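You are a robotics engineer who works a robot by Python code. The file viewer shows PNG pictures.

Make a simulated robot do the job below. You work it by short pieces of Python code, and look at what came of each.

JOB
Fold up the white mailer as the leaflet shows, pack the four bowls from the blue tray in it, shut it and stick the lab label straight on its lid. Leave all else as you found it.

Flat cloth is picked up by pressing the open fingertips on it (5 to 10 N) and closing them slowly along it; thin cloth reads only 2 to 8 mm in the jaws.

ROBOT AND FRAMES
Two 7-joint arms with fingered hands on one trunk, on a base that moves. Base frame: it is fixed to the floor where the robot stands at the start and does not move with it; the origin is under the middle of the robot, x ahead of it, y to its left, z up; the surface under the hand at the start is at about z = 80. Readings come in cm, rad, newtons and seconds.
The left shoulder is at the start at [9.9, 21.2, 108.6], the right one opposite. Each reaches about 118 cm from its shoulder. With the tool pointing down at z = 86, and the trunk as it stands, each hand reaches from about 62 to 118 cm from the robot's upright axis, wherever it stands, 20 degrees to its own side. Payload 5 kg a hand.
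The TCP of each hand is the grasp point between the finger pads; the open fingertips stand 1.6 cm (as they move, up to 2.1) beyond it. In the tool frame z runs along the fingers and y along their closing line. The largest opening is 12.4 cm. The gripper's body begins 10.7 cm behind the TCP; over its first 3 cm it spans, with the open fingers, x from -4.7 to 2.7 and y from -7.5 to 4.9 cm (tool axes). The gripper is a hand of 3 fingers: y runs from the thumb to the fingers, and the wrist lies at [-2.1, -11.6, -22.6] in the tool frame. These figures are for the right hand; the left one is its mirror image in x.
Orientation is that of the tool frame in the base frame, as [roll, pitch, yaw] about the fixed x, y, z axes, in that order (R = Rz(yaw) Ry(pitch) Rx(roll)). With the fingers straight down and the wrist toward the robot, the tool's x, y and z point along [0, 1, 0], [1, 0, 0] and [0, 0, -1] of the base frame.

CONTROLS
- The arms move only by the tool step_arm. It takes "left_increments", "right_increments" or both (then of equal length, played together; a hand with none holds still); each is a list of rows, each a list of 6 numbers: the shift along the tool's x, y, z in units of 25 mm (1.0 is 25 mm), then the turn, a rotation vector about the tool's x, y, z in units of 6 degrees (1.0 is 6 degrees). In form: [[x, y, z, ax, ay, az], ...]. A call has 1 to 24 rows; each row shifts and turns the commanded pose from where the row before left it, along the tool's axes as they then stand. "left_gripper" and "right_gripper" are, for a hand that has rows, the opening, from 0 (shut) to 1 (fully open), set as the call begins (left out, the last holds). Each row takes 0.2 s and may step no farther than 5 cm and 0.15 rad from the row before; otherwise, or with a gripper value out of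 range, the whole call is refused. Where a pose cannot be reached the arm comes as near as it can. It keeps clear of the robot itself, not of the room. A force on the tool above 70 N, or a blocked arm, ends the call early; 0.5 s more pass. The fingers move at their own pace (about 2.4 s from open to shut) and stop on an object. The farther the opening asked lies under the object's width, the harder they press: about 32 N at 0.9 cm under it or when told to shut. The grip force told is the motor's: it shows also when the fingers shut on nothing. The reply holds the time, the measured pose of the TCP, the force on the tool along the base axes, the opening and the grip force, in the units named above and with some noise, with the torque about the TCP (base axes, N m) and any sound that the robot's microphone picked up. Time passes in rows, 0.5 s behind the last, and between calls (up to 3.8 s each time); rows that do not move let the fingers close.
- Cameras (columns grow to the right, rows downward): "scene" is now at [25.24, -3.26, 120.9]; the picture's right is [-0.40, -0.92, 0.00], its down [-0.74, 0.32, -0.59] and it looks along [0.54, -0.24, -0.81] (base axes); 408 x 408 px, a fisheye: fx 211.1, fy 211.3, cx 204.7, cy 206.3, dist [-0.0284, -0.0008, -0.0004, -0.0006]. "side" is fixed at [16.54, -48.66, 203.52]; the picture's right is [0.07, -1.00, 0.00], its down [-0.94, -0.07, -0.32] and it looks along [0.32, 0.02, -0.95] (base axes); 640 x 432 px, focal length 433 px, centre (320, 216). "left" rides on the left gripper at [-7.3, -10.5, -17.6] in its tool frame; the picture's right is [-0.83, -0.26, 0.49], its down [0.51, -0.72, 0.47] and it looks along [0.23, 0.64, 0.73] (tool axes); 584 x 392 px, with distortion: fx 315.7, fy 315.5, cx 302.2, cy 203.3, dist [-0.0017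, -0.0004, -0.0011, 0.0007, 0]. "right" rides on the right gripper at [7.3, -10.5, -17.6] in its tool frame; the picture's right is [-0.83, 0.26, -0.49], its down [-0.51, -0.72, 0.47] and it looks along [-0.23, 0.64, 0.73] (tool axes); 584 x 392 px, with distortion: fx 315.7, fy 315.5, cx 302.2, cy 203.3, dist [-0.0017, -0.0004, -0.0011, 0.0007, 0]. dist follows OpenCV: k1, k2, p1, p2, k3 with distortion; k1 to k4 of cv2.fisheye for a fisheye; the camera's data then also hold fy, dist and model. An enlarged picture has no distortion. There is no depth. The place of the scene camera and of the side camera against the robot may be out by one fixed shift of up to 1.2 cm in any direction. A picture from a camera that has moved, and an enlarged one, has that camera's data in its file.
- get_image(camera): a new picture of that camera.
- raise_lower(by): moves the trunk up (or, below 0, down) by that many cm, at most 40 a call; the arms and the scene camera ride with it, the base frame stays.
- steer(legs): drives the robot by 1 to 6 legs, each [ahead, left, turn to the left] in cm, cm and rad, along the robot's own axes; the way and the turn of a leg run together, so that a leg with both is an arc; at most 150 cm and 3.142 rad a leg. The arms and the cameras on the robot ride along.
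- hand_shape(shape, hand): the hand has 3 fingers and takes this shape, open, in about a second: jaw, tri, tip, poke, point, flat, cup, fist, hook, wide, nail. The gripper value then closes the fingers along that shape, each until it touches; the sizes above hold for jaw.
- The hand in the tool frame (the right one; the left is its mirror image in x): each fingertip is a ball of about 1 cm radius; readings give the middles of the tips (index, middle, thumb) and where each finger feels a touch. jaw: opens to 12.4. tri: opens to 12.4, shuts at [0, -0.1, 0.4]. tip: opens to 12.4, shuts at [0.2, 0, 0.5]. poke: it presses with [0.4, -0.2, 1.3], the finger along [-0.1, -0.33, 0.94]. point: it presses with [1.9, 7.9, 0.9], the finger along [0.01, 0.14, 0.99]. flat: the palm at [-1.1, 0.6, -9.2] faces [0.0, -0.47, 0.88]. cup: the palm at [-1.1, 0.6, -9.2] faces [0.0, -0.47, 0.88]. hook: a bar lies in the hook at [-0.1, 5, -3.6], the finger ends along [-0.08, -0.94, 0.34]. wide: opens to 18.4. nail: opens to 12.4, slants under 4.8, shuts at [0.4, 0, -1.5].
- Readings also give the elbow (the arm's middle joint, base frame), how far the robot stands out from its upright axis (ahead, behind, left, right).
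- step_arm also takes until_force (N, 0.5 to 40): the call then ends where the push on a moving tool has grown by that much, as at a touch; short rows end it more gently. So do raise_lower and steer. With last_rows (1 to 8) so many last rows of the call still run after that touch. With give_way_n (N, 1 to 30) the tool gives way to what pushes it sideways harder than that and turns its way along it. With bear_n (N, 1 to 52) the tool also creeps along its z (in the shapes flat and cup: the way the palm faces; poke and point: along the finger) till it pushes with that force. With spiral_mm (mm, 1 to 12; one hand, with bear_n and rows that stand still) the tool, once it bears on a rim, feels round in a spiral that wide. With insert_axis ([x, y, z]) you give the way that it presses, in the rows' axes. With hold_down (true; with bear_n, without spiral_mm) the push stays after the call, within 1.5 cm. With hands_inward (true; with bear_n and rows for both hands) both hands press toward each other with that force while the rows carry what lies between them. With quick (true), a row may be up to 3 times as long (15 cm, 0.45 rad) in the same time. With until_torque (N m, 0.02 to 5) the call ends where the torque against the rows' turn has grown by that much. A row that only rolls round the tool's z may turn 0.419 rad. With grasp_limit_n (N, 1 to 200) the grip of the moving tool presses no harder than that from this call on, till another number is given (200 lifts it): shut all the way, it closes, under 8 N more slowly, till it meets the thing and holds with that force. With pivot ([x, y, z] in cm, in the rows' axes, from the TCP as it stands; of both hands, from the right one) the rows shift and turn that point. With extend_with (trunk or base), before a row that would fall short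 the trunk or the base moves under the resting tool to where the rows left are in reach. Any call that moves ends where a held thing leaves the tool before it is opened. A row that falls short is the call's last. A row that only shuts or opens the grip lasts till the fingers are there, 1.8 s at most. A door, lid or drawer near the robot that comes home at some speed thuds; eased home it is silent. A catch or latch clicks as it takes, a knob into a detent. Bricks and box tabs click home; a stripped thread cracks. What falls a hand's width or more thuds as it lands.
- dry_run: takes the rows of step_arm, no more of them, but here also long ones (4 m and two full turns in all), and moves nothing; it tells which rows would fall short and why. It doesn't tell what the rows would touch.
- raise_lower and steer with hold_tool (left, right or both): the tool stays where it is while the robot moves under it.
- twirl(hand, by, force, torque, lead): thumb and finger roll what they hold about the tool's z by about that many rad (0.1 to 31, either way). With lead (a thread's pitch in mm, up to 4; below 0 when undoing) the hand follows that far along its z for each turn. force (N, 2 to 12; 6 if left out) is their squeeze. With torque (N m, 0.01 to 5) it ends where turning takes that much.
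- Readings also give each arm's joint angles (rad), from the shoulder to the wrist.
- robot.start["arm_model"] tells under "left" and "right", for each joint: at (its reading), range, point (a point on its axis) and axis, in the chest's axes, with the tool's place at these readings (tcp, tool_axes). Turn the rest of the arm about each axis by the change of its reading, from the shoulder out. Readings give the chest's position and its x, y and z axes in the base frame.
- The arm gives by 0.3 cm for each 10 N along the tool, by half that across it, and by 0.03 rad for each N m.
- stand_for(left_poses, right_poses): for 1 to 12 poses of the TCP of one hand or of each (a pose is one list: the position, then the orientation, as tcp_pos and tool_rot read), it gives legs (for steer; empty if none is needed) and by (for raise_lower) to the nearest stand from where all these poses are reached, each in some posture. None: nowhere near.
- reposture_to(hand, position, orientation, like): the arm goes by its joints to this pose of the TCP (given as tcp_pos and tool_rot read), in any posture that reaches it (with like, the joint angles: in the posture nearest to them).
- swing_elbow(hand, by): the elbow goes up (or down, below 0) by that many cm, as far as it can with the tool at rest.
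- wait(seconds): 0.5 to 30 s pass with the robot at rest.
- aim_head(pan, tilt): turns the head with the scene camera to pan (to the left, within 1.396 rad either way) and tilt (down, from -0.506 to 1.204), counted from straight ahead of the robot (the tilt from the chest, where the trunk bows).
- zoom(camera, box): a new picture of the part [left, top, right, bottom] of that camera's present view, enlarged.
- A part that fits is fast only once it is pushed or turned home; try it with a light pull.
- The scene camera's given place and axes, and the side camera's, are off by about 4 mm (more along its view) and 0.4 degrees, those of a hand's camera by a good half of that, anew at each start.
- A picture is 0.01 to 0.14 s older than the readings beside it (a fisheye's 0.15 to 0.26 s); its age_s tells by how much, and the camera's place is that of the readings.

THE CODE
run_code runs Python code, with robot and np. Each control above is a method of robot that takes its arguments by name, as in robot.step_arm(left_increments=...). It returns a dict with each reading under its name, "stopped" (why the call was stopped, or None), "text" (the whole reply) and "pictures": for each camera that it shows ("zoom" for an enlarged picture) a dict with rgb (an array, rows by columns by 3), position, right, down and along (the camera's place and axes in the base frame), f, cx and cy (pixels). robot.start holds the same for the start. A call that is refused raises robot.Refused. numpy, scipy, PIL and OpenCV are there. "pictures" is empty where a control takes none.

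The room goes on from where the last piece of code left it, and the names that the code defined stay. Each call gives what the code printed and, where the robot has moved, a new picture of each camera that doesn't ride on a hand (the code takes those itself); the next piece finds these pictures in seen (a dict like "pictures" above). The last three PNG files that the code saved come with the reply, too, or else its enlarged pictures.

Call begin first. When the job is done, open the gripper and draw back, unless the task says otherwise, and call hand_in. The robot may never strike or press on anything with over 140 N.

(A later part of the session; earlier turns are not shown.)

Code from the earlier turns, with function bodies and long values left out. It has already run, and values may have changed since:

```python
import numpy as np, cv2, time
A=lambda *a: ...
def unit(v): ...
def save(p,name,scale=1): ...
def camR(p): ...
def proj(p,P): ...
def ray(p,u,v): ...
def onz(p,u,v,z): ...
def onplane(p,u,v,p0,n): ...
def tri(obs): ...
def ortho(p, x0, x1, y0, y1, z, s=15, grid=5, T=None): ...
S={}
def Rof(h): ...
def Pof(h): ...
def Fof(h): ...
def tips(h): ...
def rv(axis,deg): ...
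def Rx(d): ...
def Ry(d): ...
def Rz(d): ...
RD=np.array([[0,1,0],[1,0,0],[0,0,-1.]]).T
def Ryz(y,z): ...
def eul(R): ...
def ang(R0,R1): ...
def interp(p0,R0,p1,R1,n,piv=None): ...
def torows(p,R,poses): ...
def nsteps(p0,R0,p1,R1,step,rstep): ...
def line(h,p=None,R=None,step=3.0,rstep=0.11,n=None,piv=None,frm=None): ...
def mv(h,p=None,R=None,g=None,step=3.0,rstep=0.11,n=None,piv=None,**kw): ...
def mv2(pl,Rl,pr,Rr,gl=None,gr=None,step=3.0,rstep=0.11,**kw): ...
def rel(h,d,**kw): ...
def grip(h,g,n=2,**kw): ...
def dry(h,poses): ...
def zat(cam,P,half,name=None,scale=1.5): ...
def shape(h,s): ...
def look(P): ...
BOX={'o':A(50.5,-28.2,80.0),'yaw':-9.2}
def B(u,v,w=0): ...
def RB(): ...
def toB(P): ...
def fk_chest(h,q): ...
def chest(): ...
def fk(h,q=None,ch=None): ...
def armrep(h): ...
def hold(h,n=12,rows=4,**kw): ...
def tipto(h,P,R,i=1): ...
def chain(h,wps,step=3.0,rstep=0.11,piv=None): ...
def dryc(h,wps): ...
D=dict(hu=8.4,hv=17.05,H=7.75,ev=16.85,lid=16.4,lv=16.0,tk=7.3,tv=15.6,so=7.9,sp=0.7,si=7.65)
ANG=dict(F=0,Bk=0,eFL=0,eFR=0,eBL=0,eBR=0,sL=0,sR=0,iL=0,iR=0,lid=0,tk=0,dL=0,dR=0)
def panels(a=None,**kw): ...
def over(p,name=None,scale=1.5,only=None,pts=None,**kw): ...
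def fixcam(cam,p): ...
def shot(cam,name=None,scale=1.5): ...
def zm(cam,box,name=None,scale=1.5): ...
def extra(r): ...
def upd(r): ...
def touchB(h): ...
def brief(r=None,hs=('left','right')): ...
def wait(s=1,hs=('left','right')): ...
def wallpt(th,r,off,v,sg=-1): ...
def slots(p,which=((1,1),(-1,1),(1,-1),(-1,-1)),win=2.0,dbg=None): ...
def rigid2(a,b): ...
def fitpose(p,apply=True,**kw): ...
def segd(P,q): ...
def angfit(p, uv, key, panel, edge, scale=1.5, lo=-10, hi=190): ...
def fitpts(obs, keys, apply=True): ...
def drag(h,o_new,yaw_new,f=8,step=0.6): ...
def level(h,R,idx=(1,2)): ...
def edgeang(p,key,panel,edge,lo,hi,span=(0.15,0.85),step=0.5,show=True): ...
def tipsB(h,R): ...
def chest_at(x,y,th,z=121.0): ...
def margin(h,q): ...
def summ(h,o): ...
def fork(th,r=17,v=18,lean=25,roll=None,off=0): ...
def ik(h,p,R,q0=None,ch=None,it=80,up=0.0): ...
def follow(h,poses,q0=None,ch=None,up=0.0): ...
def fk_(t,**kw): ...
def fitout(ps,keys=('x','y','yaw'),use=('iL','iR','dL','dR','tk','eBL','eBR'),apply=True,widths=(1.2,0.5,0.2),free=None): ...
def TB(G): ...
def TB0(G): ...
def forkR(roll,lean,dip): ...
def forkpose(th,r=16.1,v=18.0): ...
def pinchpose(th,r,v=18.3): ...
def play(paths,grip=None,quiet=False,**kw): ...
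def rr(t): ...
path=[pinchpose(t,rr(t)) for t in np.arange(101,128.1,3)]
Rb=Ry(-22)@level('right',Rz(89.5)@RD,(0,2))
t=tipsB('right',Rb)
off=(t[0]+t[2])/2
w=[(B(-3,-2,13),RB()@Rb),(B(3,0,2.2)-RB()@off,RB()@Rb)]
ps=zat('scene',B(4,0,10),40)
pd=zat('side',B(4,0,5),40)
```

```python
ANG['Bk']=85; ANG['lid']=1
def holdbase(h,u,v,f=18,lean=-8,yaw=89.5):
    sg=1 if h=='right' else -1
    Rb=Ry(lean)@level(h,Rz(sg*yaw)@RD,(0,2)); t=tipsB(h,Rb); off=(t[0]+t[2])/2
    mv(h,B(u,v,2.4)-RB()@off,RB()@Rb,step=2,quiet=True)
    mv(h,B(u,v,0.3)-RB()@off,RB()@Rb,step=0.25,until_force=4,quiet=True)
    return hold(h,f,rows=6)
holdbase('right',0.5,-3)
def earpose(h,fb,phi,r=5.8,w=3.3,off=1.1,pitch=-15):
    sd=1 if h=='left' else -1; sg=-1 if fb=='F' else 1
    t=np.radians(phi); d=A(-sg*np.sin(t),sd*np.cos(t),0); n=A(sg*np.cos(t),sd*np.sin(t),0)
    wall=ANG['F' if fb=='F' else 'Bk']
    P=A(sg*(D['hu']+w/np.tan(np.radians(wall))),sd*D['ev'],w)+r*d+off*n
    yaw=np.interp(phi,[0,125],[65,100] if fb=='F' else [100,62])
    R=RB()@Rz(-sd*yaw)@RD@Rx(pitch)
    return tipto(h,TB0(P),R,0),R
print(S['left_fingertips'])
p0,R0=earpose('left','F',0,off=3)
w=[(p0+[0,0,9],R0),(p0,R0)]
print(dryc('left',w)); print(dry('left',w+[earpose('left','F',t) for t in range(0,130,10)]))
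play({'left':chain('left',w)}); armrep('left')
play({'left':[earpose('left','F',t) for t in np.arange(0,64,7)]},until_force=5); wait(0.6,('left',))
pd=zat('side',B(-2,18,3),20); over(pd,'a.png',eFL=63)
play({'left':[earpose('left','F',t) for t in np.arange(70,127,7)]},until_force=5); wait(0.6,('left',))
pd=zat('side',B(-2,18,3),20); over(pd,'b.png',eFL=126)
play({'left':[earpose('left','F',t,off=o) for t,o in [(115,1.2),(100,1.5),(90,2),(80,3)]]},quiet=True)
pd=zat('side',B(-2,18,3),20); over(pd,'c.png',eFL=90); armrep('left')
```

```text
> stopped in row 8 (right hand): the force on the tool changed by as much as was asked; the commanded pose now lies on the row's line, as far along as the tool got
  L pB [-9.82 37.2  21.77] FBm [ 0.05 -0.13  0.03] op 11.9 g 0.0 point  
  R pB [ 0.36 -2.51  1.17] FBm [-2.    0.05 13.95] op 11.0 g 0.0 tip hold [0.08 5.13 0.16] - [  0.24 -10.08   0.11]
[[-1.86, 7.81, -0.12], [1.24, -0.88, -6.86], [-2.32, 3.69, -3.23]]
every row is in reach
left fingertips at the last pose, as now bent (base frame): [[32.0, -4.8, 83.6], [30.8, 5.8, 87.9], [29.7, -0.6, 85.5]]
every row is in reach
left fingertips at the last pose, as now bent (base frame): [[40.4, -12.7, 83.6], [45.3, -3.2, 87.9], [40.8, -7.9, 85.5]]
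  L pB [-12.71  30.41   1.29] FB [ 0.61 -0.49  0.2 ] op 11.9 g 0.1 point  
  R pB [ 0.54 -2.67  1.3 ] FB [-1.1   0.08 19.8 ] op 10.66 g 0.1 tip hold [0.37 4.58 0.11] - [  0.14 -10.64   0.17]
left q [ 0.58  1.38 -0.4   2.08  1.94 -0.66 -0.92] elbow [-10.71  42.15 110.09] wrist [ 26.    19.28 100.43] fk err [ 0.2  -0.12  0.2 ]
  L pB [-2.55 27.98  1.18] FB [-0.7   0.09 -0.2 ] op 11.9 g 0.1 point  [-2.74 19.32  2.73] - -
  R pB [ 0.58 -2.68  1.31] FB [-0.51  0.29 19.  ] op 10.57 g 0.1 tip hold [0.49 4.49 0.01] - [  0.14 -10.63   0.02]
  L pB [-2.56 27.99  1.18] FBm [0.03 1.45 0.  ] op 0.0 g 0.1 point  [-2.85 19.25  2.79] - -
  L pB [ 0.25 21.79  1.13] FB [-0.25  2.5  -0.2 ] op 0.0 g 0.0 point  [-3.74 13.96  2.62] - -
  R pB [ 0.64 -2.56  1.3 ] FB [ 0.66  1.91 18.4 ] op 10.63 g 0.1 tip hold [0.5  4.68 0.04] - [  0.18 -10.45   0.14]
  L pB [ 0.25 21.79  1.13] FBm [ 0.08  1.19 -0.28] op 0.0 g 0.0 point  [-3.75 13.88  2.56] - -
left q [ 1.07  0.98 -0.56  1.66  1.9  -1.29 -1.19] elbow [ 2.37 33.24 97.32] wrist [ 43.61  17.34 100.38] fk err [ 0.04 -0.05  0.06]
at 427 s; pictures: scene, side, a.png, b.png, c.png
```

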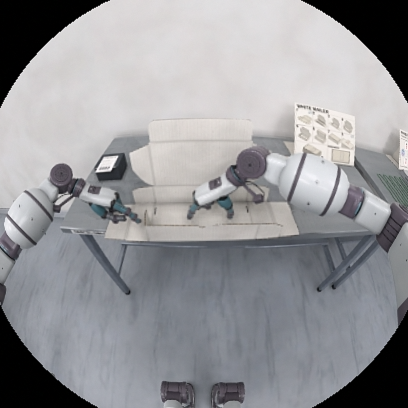

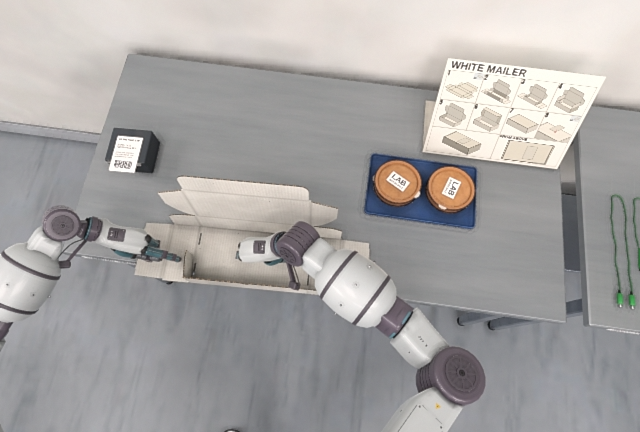

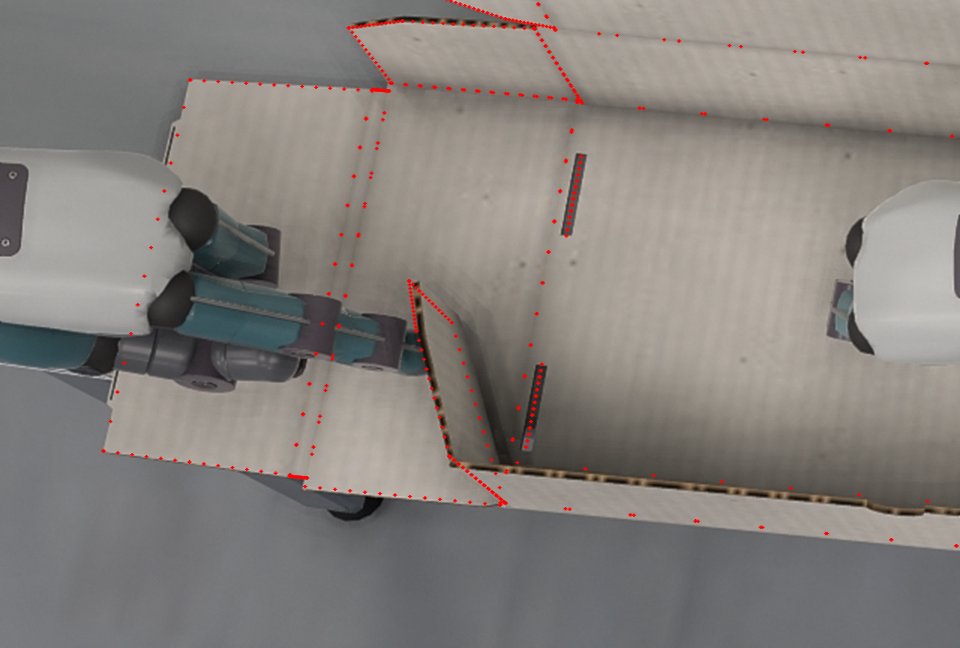

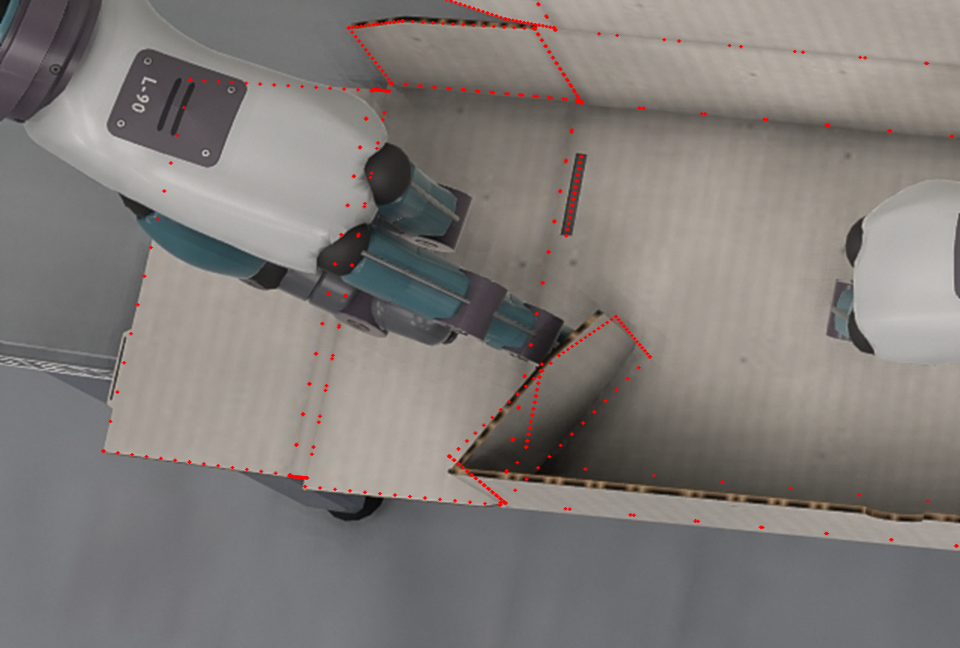

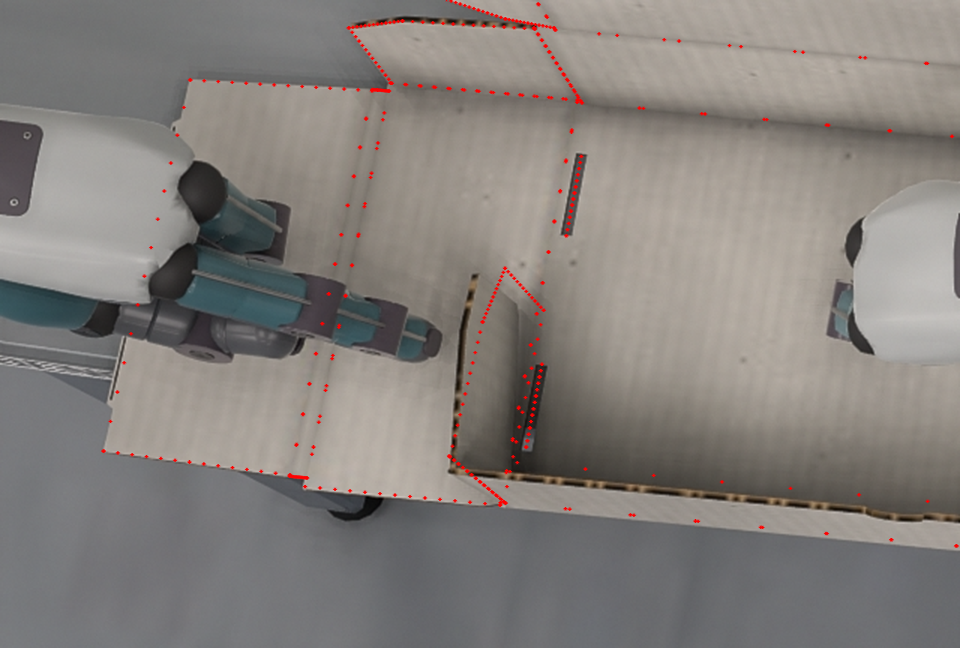

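```python
ANG['F']=88
def ear_out(h,fb): return play({h:[earpose(h,fb,t,off=o) for t,o in [(125,1.2),(115,1.2),(100,1.5),(90,2),(80,3.5)]]},quiet=True)
play({'left':[earpose('left','F',t) for t in np.arange(80,135,6.75)]},until_force=5); wait(0.6,('left',))
ear_out('left','F')
p0,R0=earpose('left','B',0,off=3)
w=[(Pof('left')+RB()@A(0,7,2),Rof('left')),(p0+RB()@A(0,7,1),R0),(p0,R0)]
print(dryc('left',w)); print(dry('left',w+[earpose('left','B',t) for t in range(0,140,10)]))
o=follow('left',chain('left',w)); print(summ('left',o),o[-1][3][3],o[-1][3][5])
pd=zat('side',B(-2,18,3),20); over(pd,'c.png',eFL=90)
```

```text
L pB [-0.47 20.64  1.42] FB [ 0.78  1.02 -0.1 ] op 0.0 g 0.1 point  [-4.49 12.83  2.83] - -
  R pB [ 0.62 -2.53  1.31] FB [ 0.56  1.81 18.5 ] op 10.46 g 0.3 tip hold [ 0.43  4.66 -0.  ] - [  0.19 -10.48   0.05]
  L pB [-0.4  20.63  1.56] FBm [ 0.44  0.87 -0.06] op 11.93 g 0.0 point  [-4.21 12.72  2.99] - -
every row is in reach
left fingertips at the last pose, as now bent (base frame): [[54.9, -5.6, 83.2], [60.0, 3.7, 87.7], [55.5, -0.9, 85.3]]
every row is in reach
left fingertips at the last pose, as now bent (base frame): [[46.7, -14.0, 83.2], [45.0, -3.6, 87.7], [44.2, -10.0, 85.3]]
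err 0.0/0.00 marg 0.28 j6 elbz 98 wrz 100 [ 19.5   20.88 102.16] [ 63.66  17.78 100.25]
at 435 s; pictures: scene, side, c.png
```

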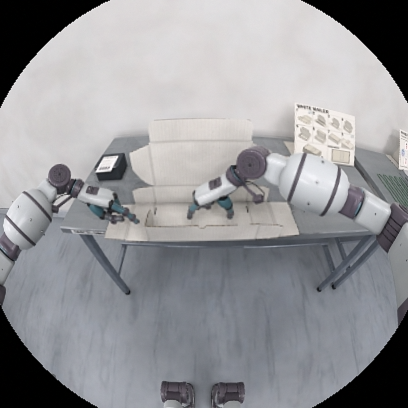

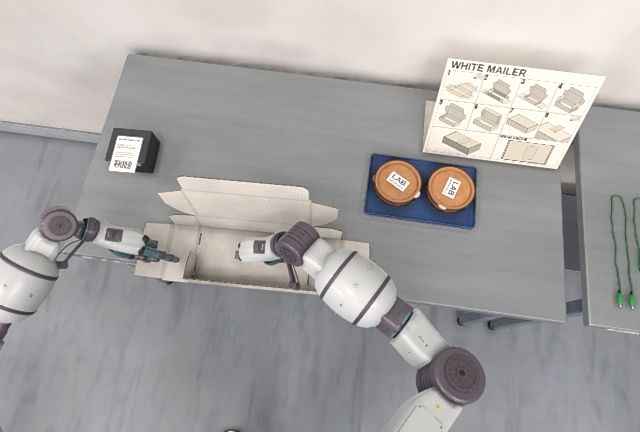

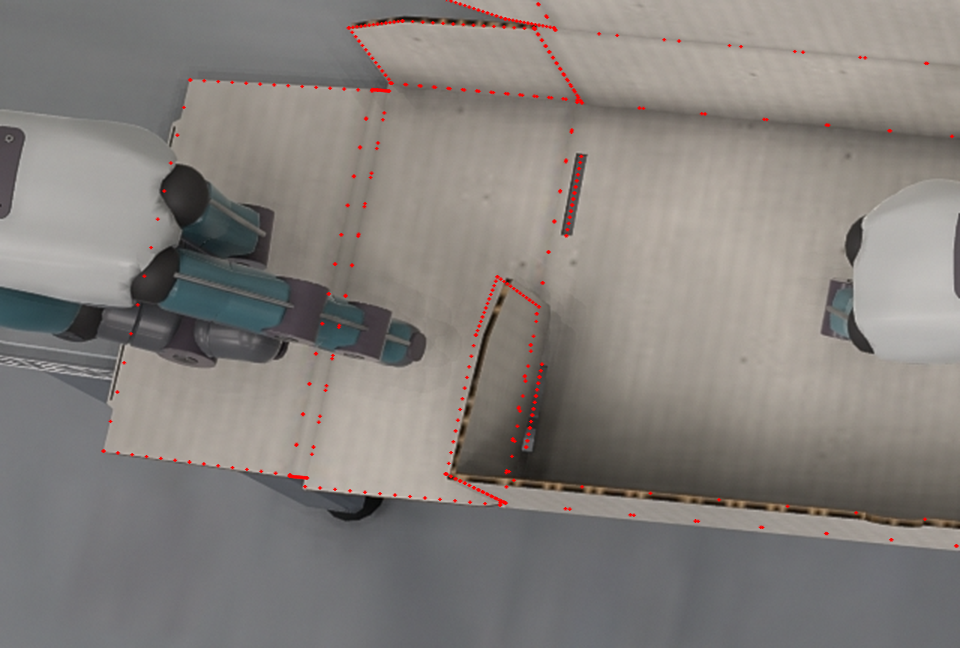

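```python
ANG['eFL']=92; ANG['F']=87.5
def earpose(h,fb,phi,r=5.8,w=3.3,off=1.1,pitch=-15):
    sd=1 if h=='left' else -1; sg=-1 if fb=='F' else 1
    t=np.radians(phi); d=A(-sg*np.sin(t),sd*np.cos(t),0); n=A(sg*np.cos(t),sd*np.sin(t),0)
    wall=ANG['F' if fb=='F' else 'Bk']
    P=A(sg*(D['hu']+w/np.tan(np.radians(wall))),sd*D['ev'],w)+r*d+off*n
    yaw=np.interp(phi,[0,125],[65,100] if fb=='F' else [92,62])
    R=RB()@Rz(-sd*yaw)@RD@Rx(pitch)
    return tipto(h,TB0(P),R,0),R
p0,R0=earpose('left','B',0,off=3)
w=[(Pof('left')+RB()@A(0,9,2),Rof('left')),(p0+RB()@A(0,6,2),R0),(p0,R0)]
play({'left':chain('left',w,step=2)},until_force=4); armrep('left')
play({'left':[earpose('left','B',t) for t in np.arange(0,64,7)]},until_force=5); wait(0.6,('left',))
pd=zat('side',B(4,18,3),20); over(pd,'a.png',eBL=63)
play({'left':[earpose('left','B',t) for t in np.arange(70,134,7)]},until_force=5); wait(0.6,('left',))
pd=zat('side',B(4,18,3),20); over(pd,'b.png',eBL=130)
ear_out('left','B')
pd=zat('side',B(4,18,3),20); over(pd,'c.png',eBL=90); armrep('left')
```

```text
L pB [13.86 29.72  1.02] FB [-0.5   0.19 -0.4 ] op 11.93 g 0.0 point  
  R pB [ 0.63 -2.52  1.34] FB [ 0.47  1.61 18.5 ] op 10.4 g 0.0 tip hold [0.32 4.57 0.05] - [  0.06 -10.38   0.01]
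left q [ 1.42  0.68 -0.65  1.05  1.81 -1.55 -1.44] elbow [16.17 22.42 98.31] wrist [ 60.28  18.66 100.18] fk err [-0.03  0.19  0.09]
  L pB [ 4.37 28.01  1.28] FB [0.47 1.41 0.2 ] op 11.93 g 0.0 point  [ 3.77 19.29  2.71] - -
  R pB [ 0.63 -2.52  1.34] FB [ 0.15  2.4  17.6 ] op 10.41 g 0.0 tip hold [0.29 4.6  0.05] - [  0.09 -10.39  -0.  ]
  L pB [ 4.38 28.01  1.27] FBm [0.16 0.88 0.08] op 0.01 g 0.1 point  [ 3.85 19.21  2.69] - -
  L pB [ 1.67 21.45  1.42] FB [-0.04  2.   -0.2 ] op 0.01 g 0.0 point  [ 4.35 13.22  2.91] - -
  R pB [ 0.55 -2.58  1.41] FB [ 0.66  2.01 18.3 ] op 10.43 g 0.1 tip hold [0.29 4.57 0.12] - [ -0.   -10.5    0.06]
  L pB [ 1.76 21.47  1.45] FBm [-0.03  1.4  -0.02] op 0.01 g 0.0 point  [ 4.56 13.3   3.05] - -
left q [ 1.06  0.97 -0.54  1.64  1.8  -1.12 -1.  ] elbow [ 2.24 33.23 97.15] wrist [ 43.81  18.23 100.32] fk err [ 0.03 -0.09  0.12]
at 462 s; pictures: scene, side, a.png, b.png, c.png
```

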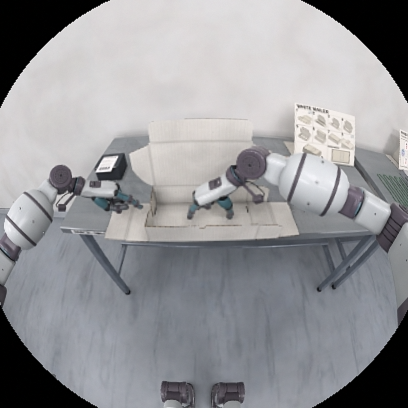

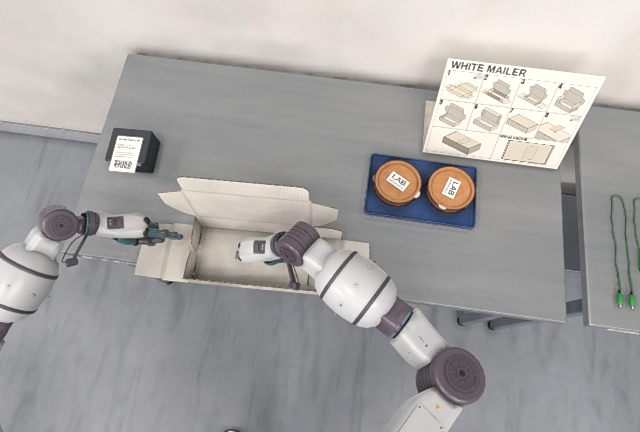

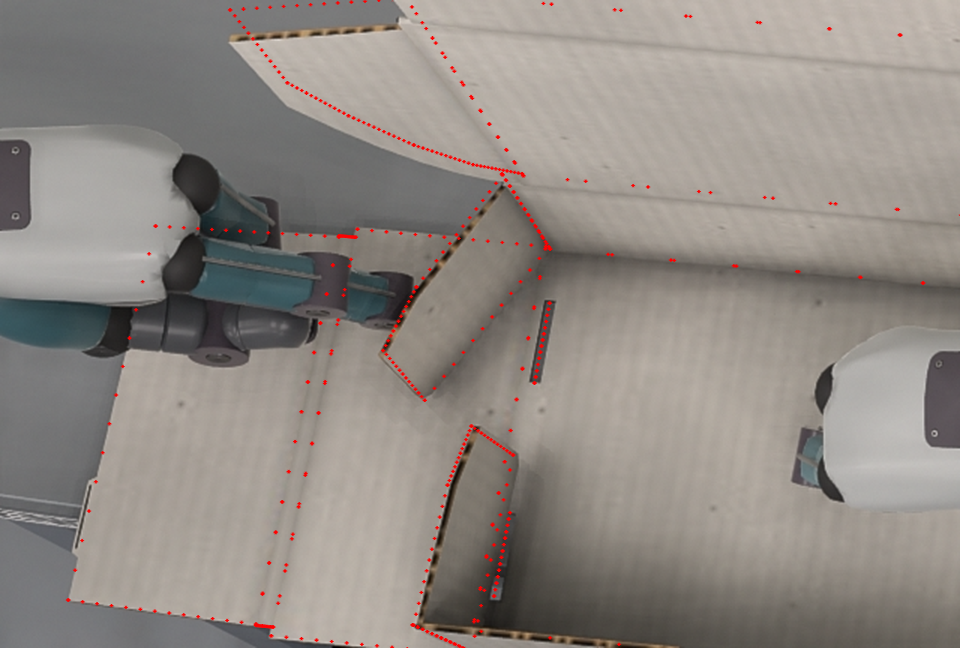

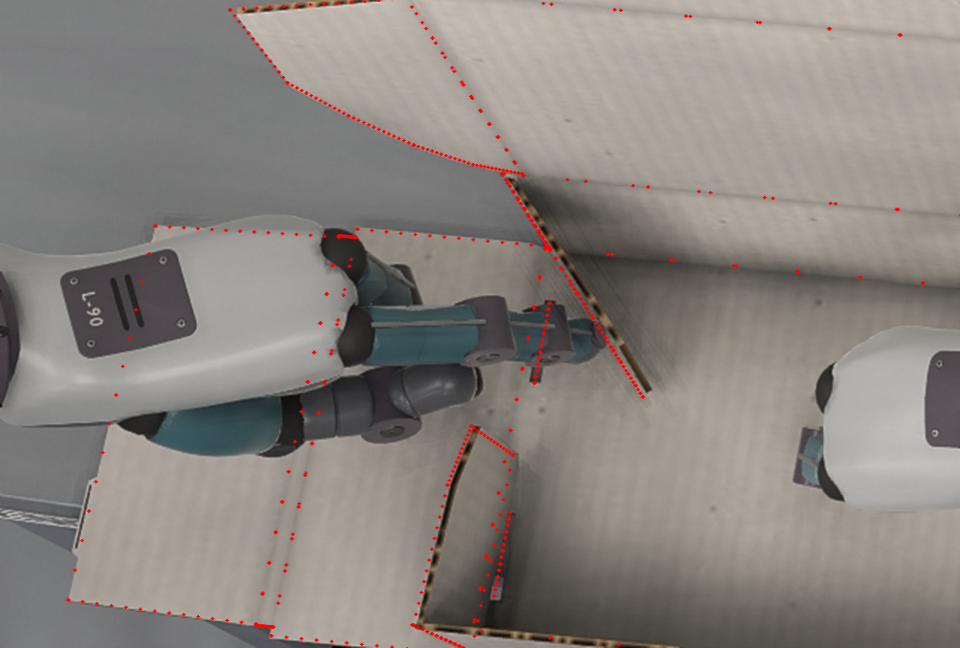

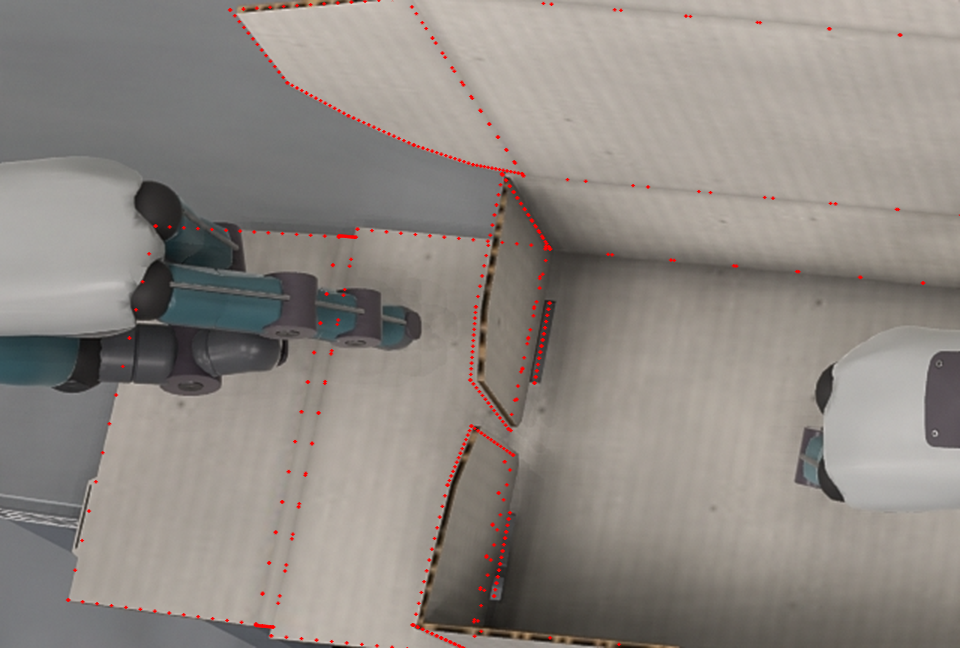

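```python
ANG['eBL']=91
mv('left',B(-2,34,16),RB()@Rz(-80)@RD,quiet=True)
mv('right',Pof('right')+[0,0,2],step=0.7,quiet=True)
mv('right',Pof('right')+RB()@A(-2,0,12),quiet=True)
mv('right',B(-12,-32,14),RB()@Rz(65)@RD@Rx(-15),quiet=True); shape('right','point')
shape('left','tip'); grip('left',1,n=1,grasp_limit_n=200)
r=upd(robot.swing_elbow(hand='left',by=12)); extra(r)
pd=zat('side',B(4,0,5),40); fitout([pd],keys=('x','y','yaw'),use=('iL','iR'),widths=(0.5,0.2)); fitpose(pd,apply=False)
mv('left',B(-1.5,3,14),RB()@Ry(-8)@Rz(-89.5)@RD,quiet=True)
holdbase('left',0.5,3); armrep('left'); armrep('right')
p0,R0=earpose('right','F',0,off=3)
w=[(p0+[0,0,9],R0),(p0,R0)]
print(dryc('right',w)); print(dry('right',w+[earpose('right','F',t) for t in range(0,140,10)]))
p1,R1=earpose('right','B',0,off=3); print(dry('right',[(p1,R1)]+[earpose('right','B',t) for t in range(0,140,10)]))
pd=zat('side',B(4,0,5),40); over(pd,'a.png')
```

```text
L pB [-1.81 33.7  15.99] FBm [-0.23 -0.1   0.1 ] op 12.19 g 0.1 tip  
  R pB [-12.   -31.78  14.06] FBm [-0.1  -0.13  0.15] op 11.91 g 0.2 point  
fit score 44 [ 42.75 -27.79  80.2 ] yaw -1.16 {}
slots 3 shift [ 0.03 -0.04] turn -0.50 err 0.16
  > stopped in row 8 (left hand): the force on the tool changed by as much as was asked; the commanded pose now lies on the row's line, as far along as the tool got
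  L pB [0.38 2.67 1.  ] FBm [-1.26 -1.15 13.58] op 11.92 g 0.0 tip hold [ 0.47 -4.36  0.11] - [ 0.43 10.29  0.13]
  R pB [-12.06 -31.7   14.01] FBm [-0.07  0.12  0.01] op 11.91 g 0.0 point  
left q [ 1.77  0.77 -1.5   1.81  1.56 -0.84 -0.63] elbow [ 19.5   24.46 108.7 ] wrist [ 42.29 -13.2  103.61] fk err [ 0.12 -0.04 -0.  ]
right q [ 1.54  1.49 -1.15  2.08  2.14 -0.78 -0.9 ] elbow [-15.44 -94.27 117.51] wrist [ 24.38 -75.4  113.04] fk err [0.04 0.03 0.05]
every row is in reach
right fingertips at the last pose, as now bent (base frame): [[30.9, -50.1, 83.4], [29.4, -60.6, 87.9], [28.5, -54.1, 85.6]]
every row is in reach
right fingertips at the last pose, as now bent (base frame): [[39.2, -41.6, 83.4], [44.0, -51.0, 87.9], [39.5, -46.3, 85.6]]
every row is in reach
right fingertips at the last pose, as now bent (base frame): [[46.2, -41.7, 83.4], [44.1, -52.1, 87.9], [43.5, -45.6, 85.6]]
at 485 s; pictures: scene, side, a.png
```

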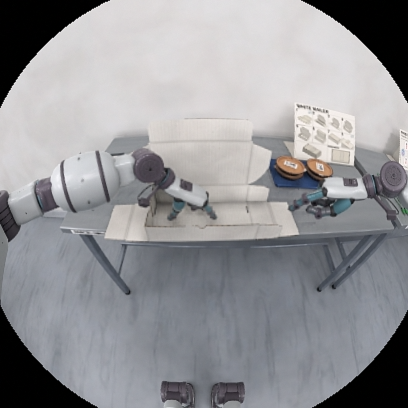

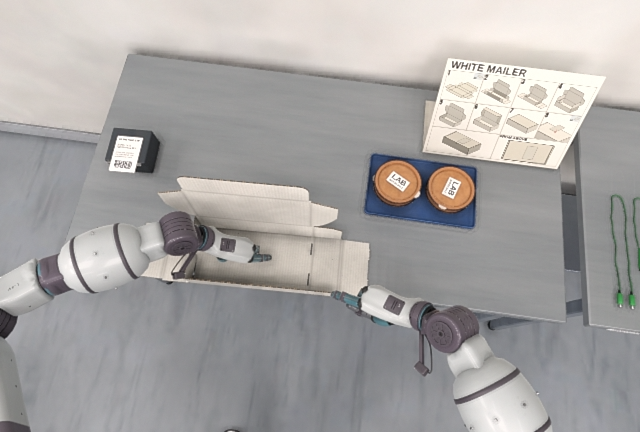

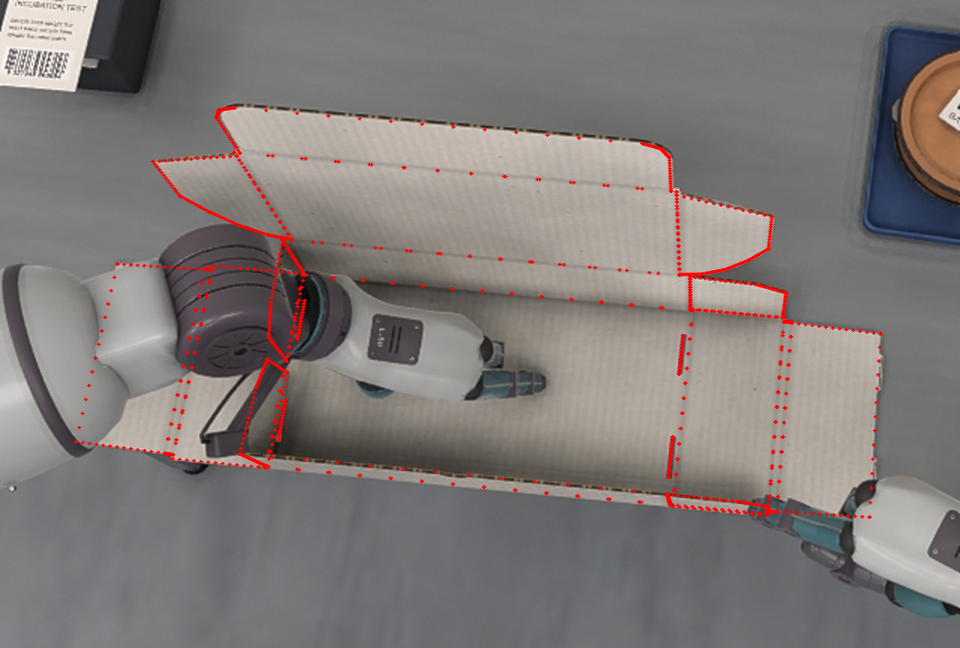

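```python
play({'right':chain('right',w)},quiet=True)
play({'right':[earpose('right','F',t) for t in np.arange(0,64,7)]},until_force=5)
play({'right':[earpose('right','F',t) for t in np.linspace(70,133,10)]},until_force=5); wait(0.6,('right',))
ear_out('right','F')
pd=zat('side',B(0,-18,3),20); over(pd,'a.png',eFR=90)
p0,R0=earpose('right','B',0,off=2.5)
w=[(Pof('right')+RB()@A(0,-9,2),Rof('right')),(p0+RB()@A(0,-6,3),R0),(p0,R0)]
play({'right':chain('right',w,step=2)},until_force=4); armrep('right')
play({'right':[earpose('right','B',t) for t in np.arange(0,64,7)]},until_force=5)
play({'right':[earpose('right','B',t) for t in np.linspace(70,133,10)]},until_force=5); wait(0.6,('right',))
ear_out('right','B')
pd=zat('side',B(0,-18,3),20); over(pd,'b.png',eBR=90,eFR=90)
```

```text
L pB [0.49 2.51 1.13] FB [-2.57 -1.65 17.  ] op 11.99 g 0.0 tip hold [ 0.6  -4.54  0.28] - [ 0.46 10.24  0.27]
  R pB [ -3.05 -27.87   1.2 ] FB [-0.4  -0.11 -1.3 ] op 0.02 g 0.0 point  [ -3.38 -19.09   2.8 ] - -
  L pB [0.51 2.55 1.09] FB [-1.66 -2.03 17.3 ] op 11.48 g 0.2 tip hold [ 0.5  -4.94  0.22] - [ 0.49 10.28  0.25]
  R pB [ -0.35 -20.78   1.38] FB [ 0.51 -0.29 -0.4 ] op 11.91 g 0.1 point  [ -4.15 -12.92   2.87] - -
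  R pB [ -0.33 -20.8    1.37] FBm [ 0.81 -0.43  0.19] op 11.91 g 0.1 point  [ -4.19 -12.93   2.88] - -
  L pB [0.56 2.47 1.02] FB [ 1.18 -3.98 17.5 ] op 11.34 g 0.1 tip hold [ 0.39 -5.    0.12] - [ 0.56 10.4   0.16]
  R pB [ 13.28 -30.26   1.47] FB [-0.6  -0.01  0.3 ] op 11.91 g 0.1 point  
right q [ 1.67  0.72 -1.18  0.95  2.17 -1.42 -1.58] elbow [ 13.98 -77.63 105.78] wrist [ 57.9  -75.38 100.5 ] fk err [ 0.14 -0.13 -0.01]
  L pB [0.54 2.48 1.02] FB [ 0.08 -4.   17.3 ] op 11.35 g 0.2 tip hold [ 0.4  -4.93  0.1 ] - [ 0.53 10.3   0.1 ]
  R pB [  4.48 -28.32   1.18] FB [ 2.12 -1.16 -0.8 ] op 11.91 g 0.1 point  [  4.01 -19.56   2.57] - -
  L pB [0.55 2.49 1.02] FB [ 0.28 -3.7  17.4 ] op 11.35 g 0.1 tip hold [ 0.37 -4.96  0.1 ] - [ 0.54 10.39  0.11]
  R pB [  1.67 -21.39   1.41] FB [-2.39 -0.75  0.3 ] op 11.91 g 0.1 point  [  4.34 -13.28   3.05] - -
  R pB [  1.65 -21.43   1.41] FBm [-0.45 -1.26 -0.02] op 11.91 g 0.1 point  [  4.39 -13.3    2.98] - -
at 522 s; pictures: scene, side, a.png, b.png
```

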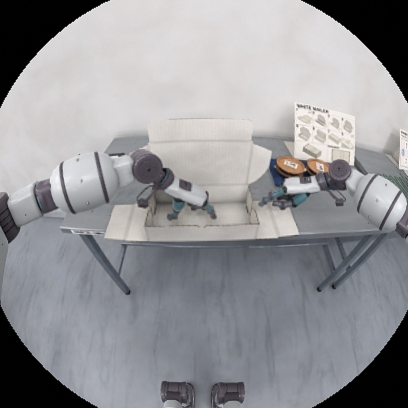

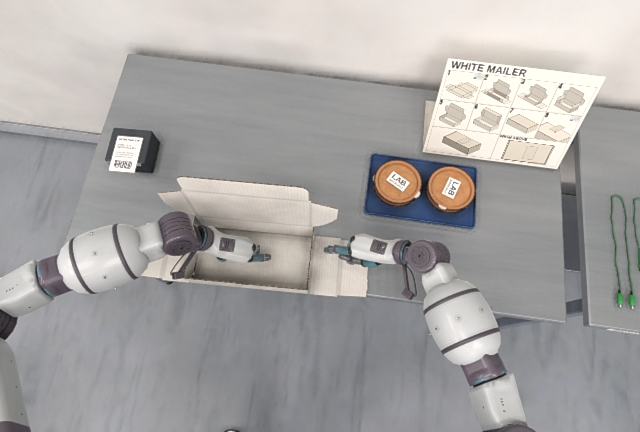

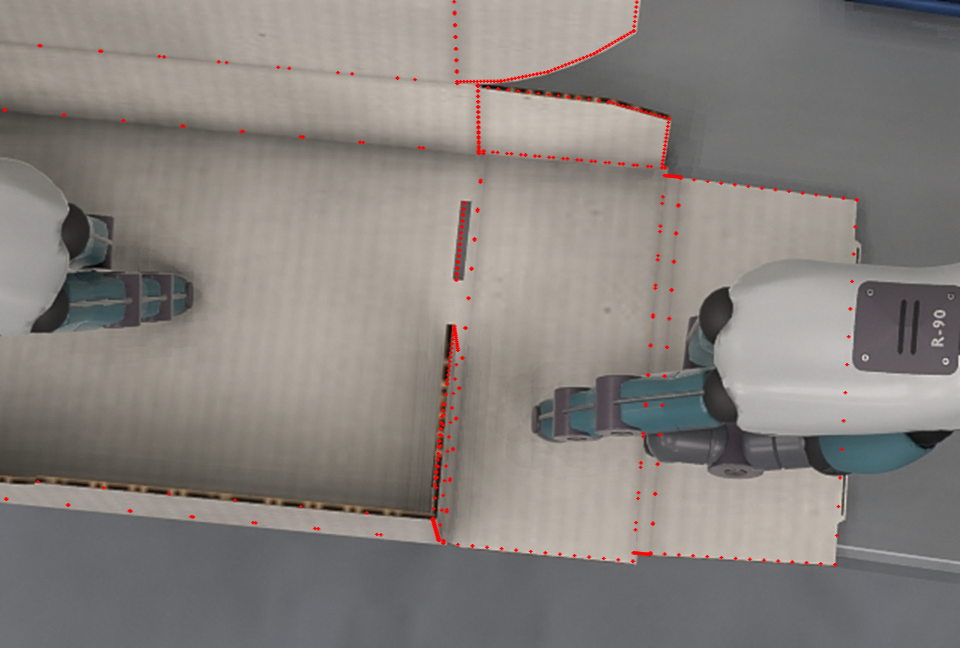

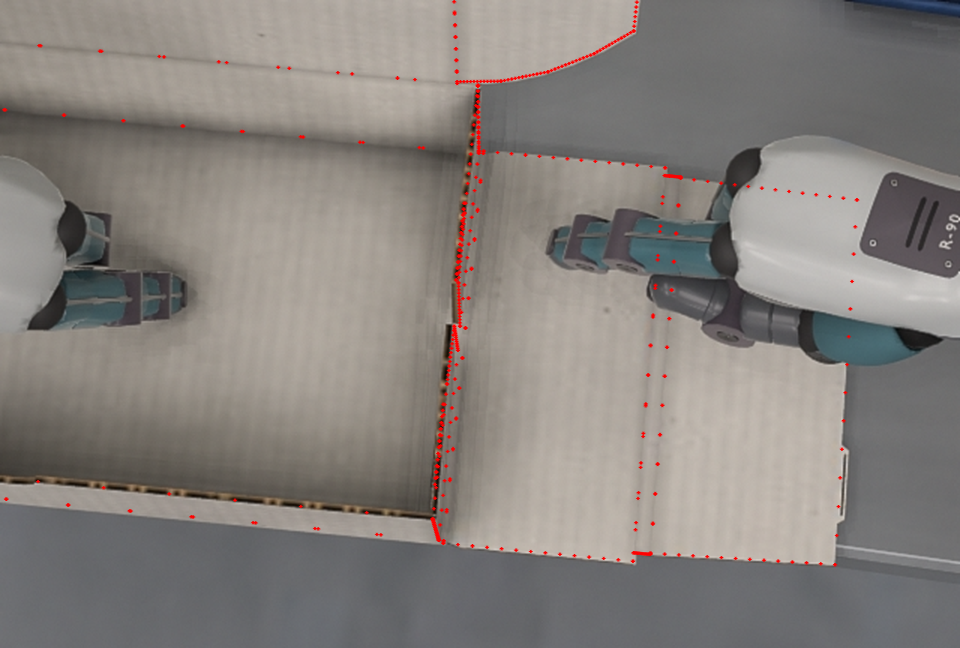

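```python
ANG['eFR']=92; ANG['eBR']=91
mv('right',Pof('right')+RB()@A(-3,-8,8),quiet=True)
mv('left',Pof('left')+[0,0,1.0],step=0.4,quiet=True)
Rb=Ry(8)@level('left',Rz(-89.5)@RD,(0,2)); t=tipsB('left',Rb); off=(t[0]+t[2])/2
mv('left',B(-6.8,-1,1.8)-RB()@off,RB()@Rb,step=1,rstep=0.05,quiet=True)
BOX['o']=A(41.5,-28,80.2); BOX['yaw']=-4.6
mv('left',B(-7.3,-1,1.8)-RB()@off,RB()@Rb,step=0.3,rstep=0.015,until_force=4)
mv('left',B(-2,2,2.6)-RB()@off,RB()@Rb,step=1,quiet=True)
pd=zat('side',B(4,0,5),40); ps=zat('scene',B(4,0,10),40); fitout([pd,ps],keys=('x','y','yaw'),use=('iL','iR'),widths=(1.5,0.5,0.2)); fitpose(pd,apply=False)
holdbase('left',0.5,4.5)
def uedge(v):
    a=toB(A(40.7,27.4,80.2)); b=toB(A(31.7,-116.6,80.2)); return np.interp(v,[b[1],a[1]],[b[0],a[0]])
print('edge u',uedge(-31),uedge(31))
over(pd,'a.png')
```

```text
L pB [-7.22 -1.74  1.97] FB [ 0.64  0.75 -0.2 ] op 11.88 g 0.1 tip  
  R pB [  3.88 -36.41   9.39] FB [-0.82  0.23 -0.3 ] op 0.01 g 0.1 point  
fit score 65 [ 41.67 -27.78  80.2 ] yaw -2.82 {}
slots found [((4.42, 16.47), (np.float64(3.9557544141252015), np.float64(17.084807383627606)))]
  > stopped in row 9 (left hand): the force on the tool changed by as much as was asked; the commanded pose now lies on the row's line, as far along as the tool got
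  L pB [0.56 4.15 1.18] FBm [-1.84  0.31 14.82] op 10.93 g 0.0 tip hold [ 0.44 -3.39  0.1 ] - [ 0.37 12.25  0.09]
  R pB [  2.53 -36.86   9.42] FBm [ 0.31 -0.08  0.  ] op 0.01 g 0.0 point  
edge u -4.821013284188114 -4.005606772910147
at 537 s; pictures: scene, side, a.png
```

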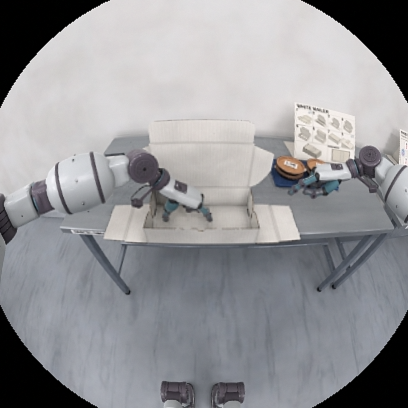

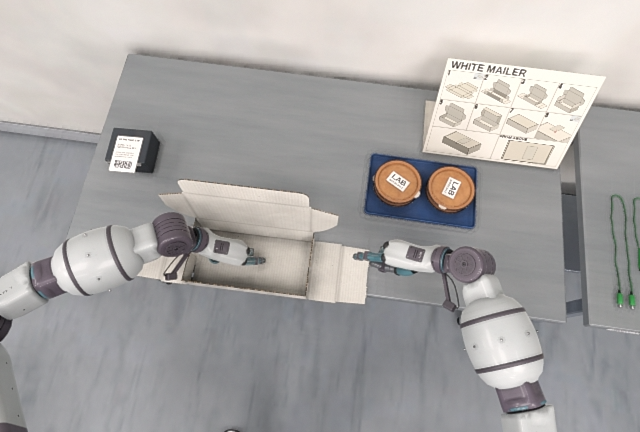

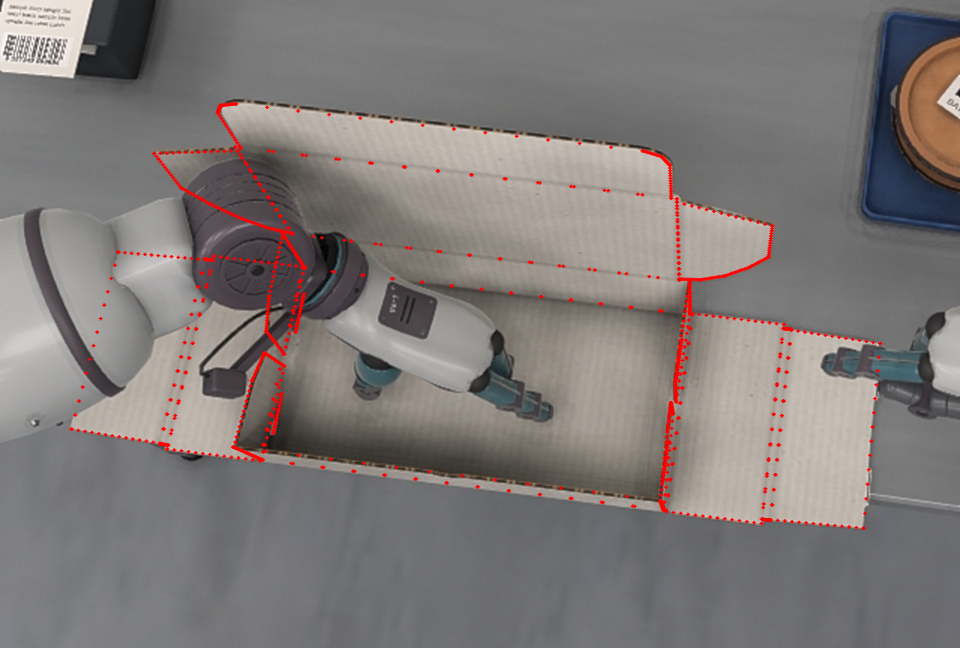

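```python
def ptR(h,yaw,pitch): return RB()@Rz((-1 if h=='left' else 1)*yaw)@RD@Rx(pitch)
def sidepose(h,th,r,off,u,yaw,pitch):
    sd=1 if h=='left' else -1; t=np.radians(th)
    P=A(u,sd*(D['hv']+r*np.cos(t)+off*np.sin(t)),r*np.sin(t)-off*np.cos(t)); R=ptR(h,yaw,pitch)
    return tipto(h,TB0(P),R,0),R
def side_path1(h): return [sidepose(h,th,13.6,off,u,yaw,pit) for th,off,u,yaw,pit in [(0,2.2,-7.1,20,-37),(6,2.2,-7.1,20,-37),(12,2.1,-7.0,20,-37),(18,2.1,-6.6,21,-37),(24,2.2,-6.2,23,-37),(30,2.2,-5.8,26,-36),(36,2.1,-5.5,30,-35),(42,2.0,-5.2,35,-33)]]
def side_path2(h): return [sidepose(h,th,13.6,off,u,yaw,pit) for th,off,u,yaw,pit in [(48,1.9,-4.9,41,-31),(54,1.7,-4.5,47,-29),(60,1.5,-4.1,53,-27),(66,1.3,-3.7,59,-25),(72,1.2,-3.3,65,-23),(78,1.1,-2.9,70,-21),(84,1.1,-2.5,74,-19),(90,1.1,-2.2,77,-17)]]
h='right'
w=[(tipto(h,B(-14,-31,8),ptR(h,20,-30),0),ptR(h,20,-30)),sidepose(h,0,13.6,3,-12,20,-37)]
print(dryc(h,w)); print(dry(h,w+side_path1(h)+side_path2(h)))
o=follow(h,chain(h,w)); print(summ(h,o),o[-1][3][3],o[-1][3][5])
play({h:chain(h,w)}); armrep(h)
mv(h,*sidepose(h,0,13.6,2.8,-7.1,20,-37),step=0.6,until_force=3)
play({h:side_path1(h)},until_force=6); wait(0.6,(h,))
ANG['sR']=45
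pd=zat('side',B(0,-22,5),22); over(pd,'a.png'); ps=zat('scene',B(0,-22,5),22); over(ps,'b.png',2)
```

```text
every row is in reach
right fingertips at the last pose, as now bent (base frame): [[28.1, -57.6, 77.3], [18.5, -64.1, 77.7], [23.0, -58.8, 77.5]]
every row is in reach
right fingertips at the last pose, as now bent (base frame): [[38.4, -45.7, 93.9], [38.8, -56.4, 98.0], [36.7, -50.2, 95.9]]
err 0.0/0.00 marg 0.06 j4 elbz 111 wrz 84 [-20.01 -94.09 113.86] [  1.75 -70.17  83.58]
  L pB [0.71 4.22 1.41] FB [ 1.24 -0.84 19.1 ] op 10.5 g 0.0 tip hold [ 0.41 -2.68  0.08] - [ 0.24 11.99  0.02]
  R pB [-17.33 -34.36  -7.45] FB [-0.81  0.16  0.  ] op 0.01 g 0.0 point  
right q [ 0.58  1.5  -1.06  2.2   1.86  0.68 -0.79] elbow [-20.18 -94.24 113.81] wrist [  1.45 -70.1   83.63] fk err [-0.05  0.04 -0.08]
  L pB [0.68 4.23 1.4 ] FB [ 1.39  0.17 19.3 ] op 10.33 g 0.1 tip hold [ 0.42 -2.8   0.09] - [ 0.19 11.99 -0.01]
  R pB [-12.02 -34.53  -7.57] FB [-0.09 -0.2   0.  ] op 0.01 g 0.0 point  
  L pB [0.69 4.26 1.4 ] FB [ 2.09  0.2  18.6 ] op 10.21 g 0.1 tip hold [ 0.44 -2.75  0.09] - [ 0.16 11.92  0.12]
  R pB [ -9.33 -33.77   3.27] FB [ 0.1  -0.09 -1.2 ] op 0.01 g 0.1 point  [ -6.92 -28.97  10.57] - -
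  R pB [ -9.33 -33.77   3.27] FBm [ 0.06 -0.86 -0.63] op 11.87 g 0.0 point  [ -7.01 -29.1   10.48] - -
at 552 s; pictures: scene, side, a.png, b.png
```

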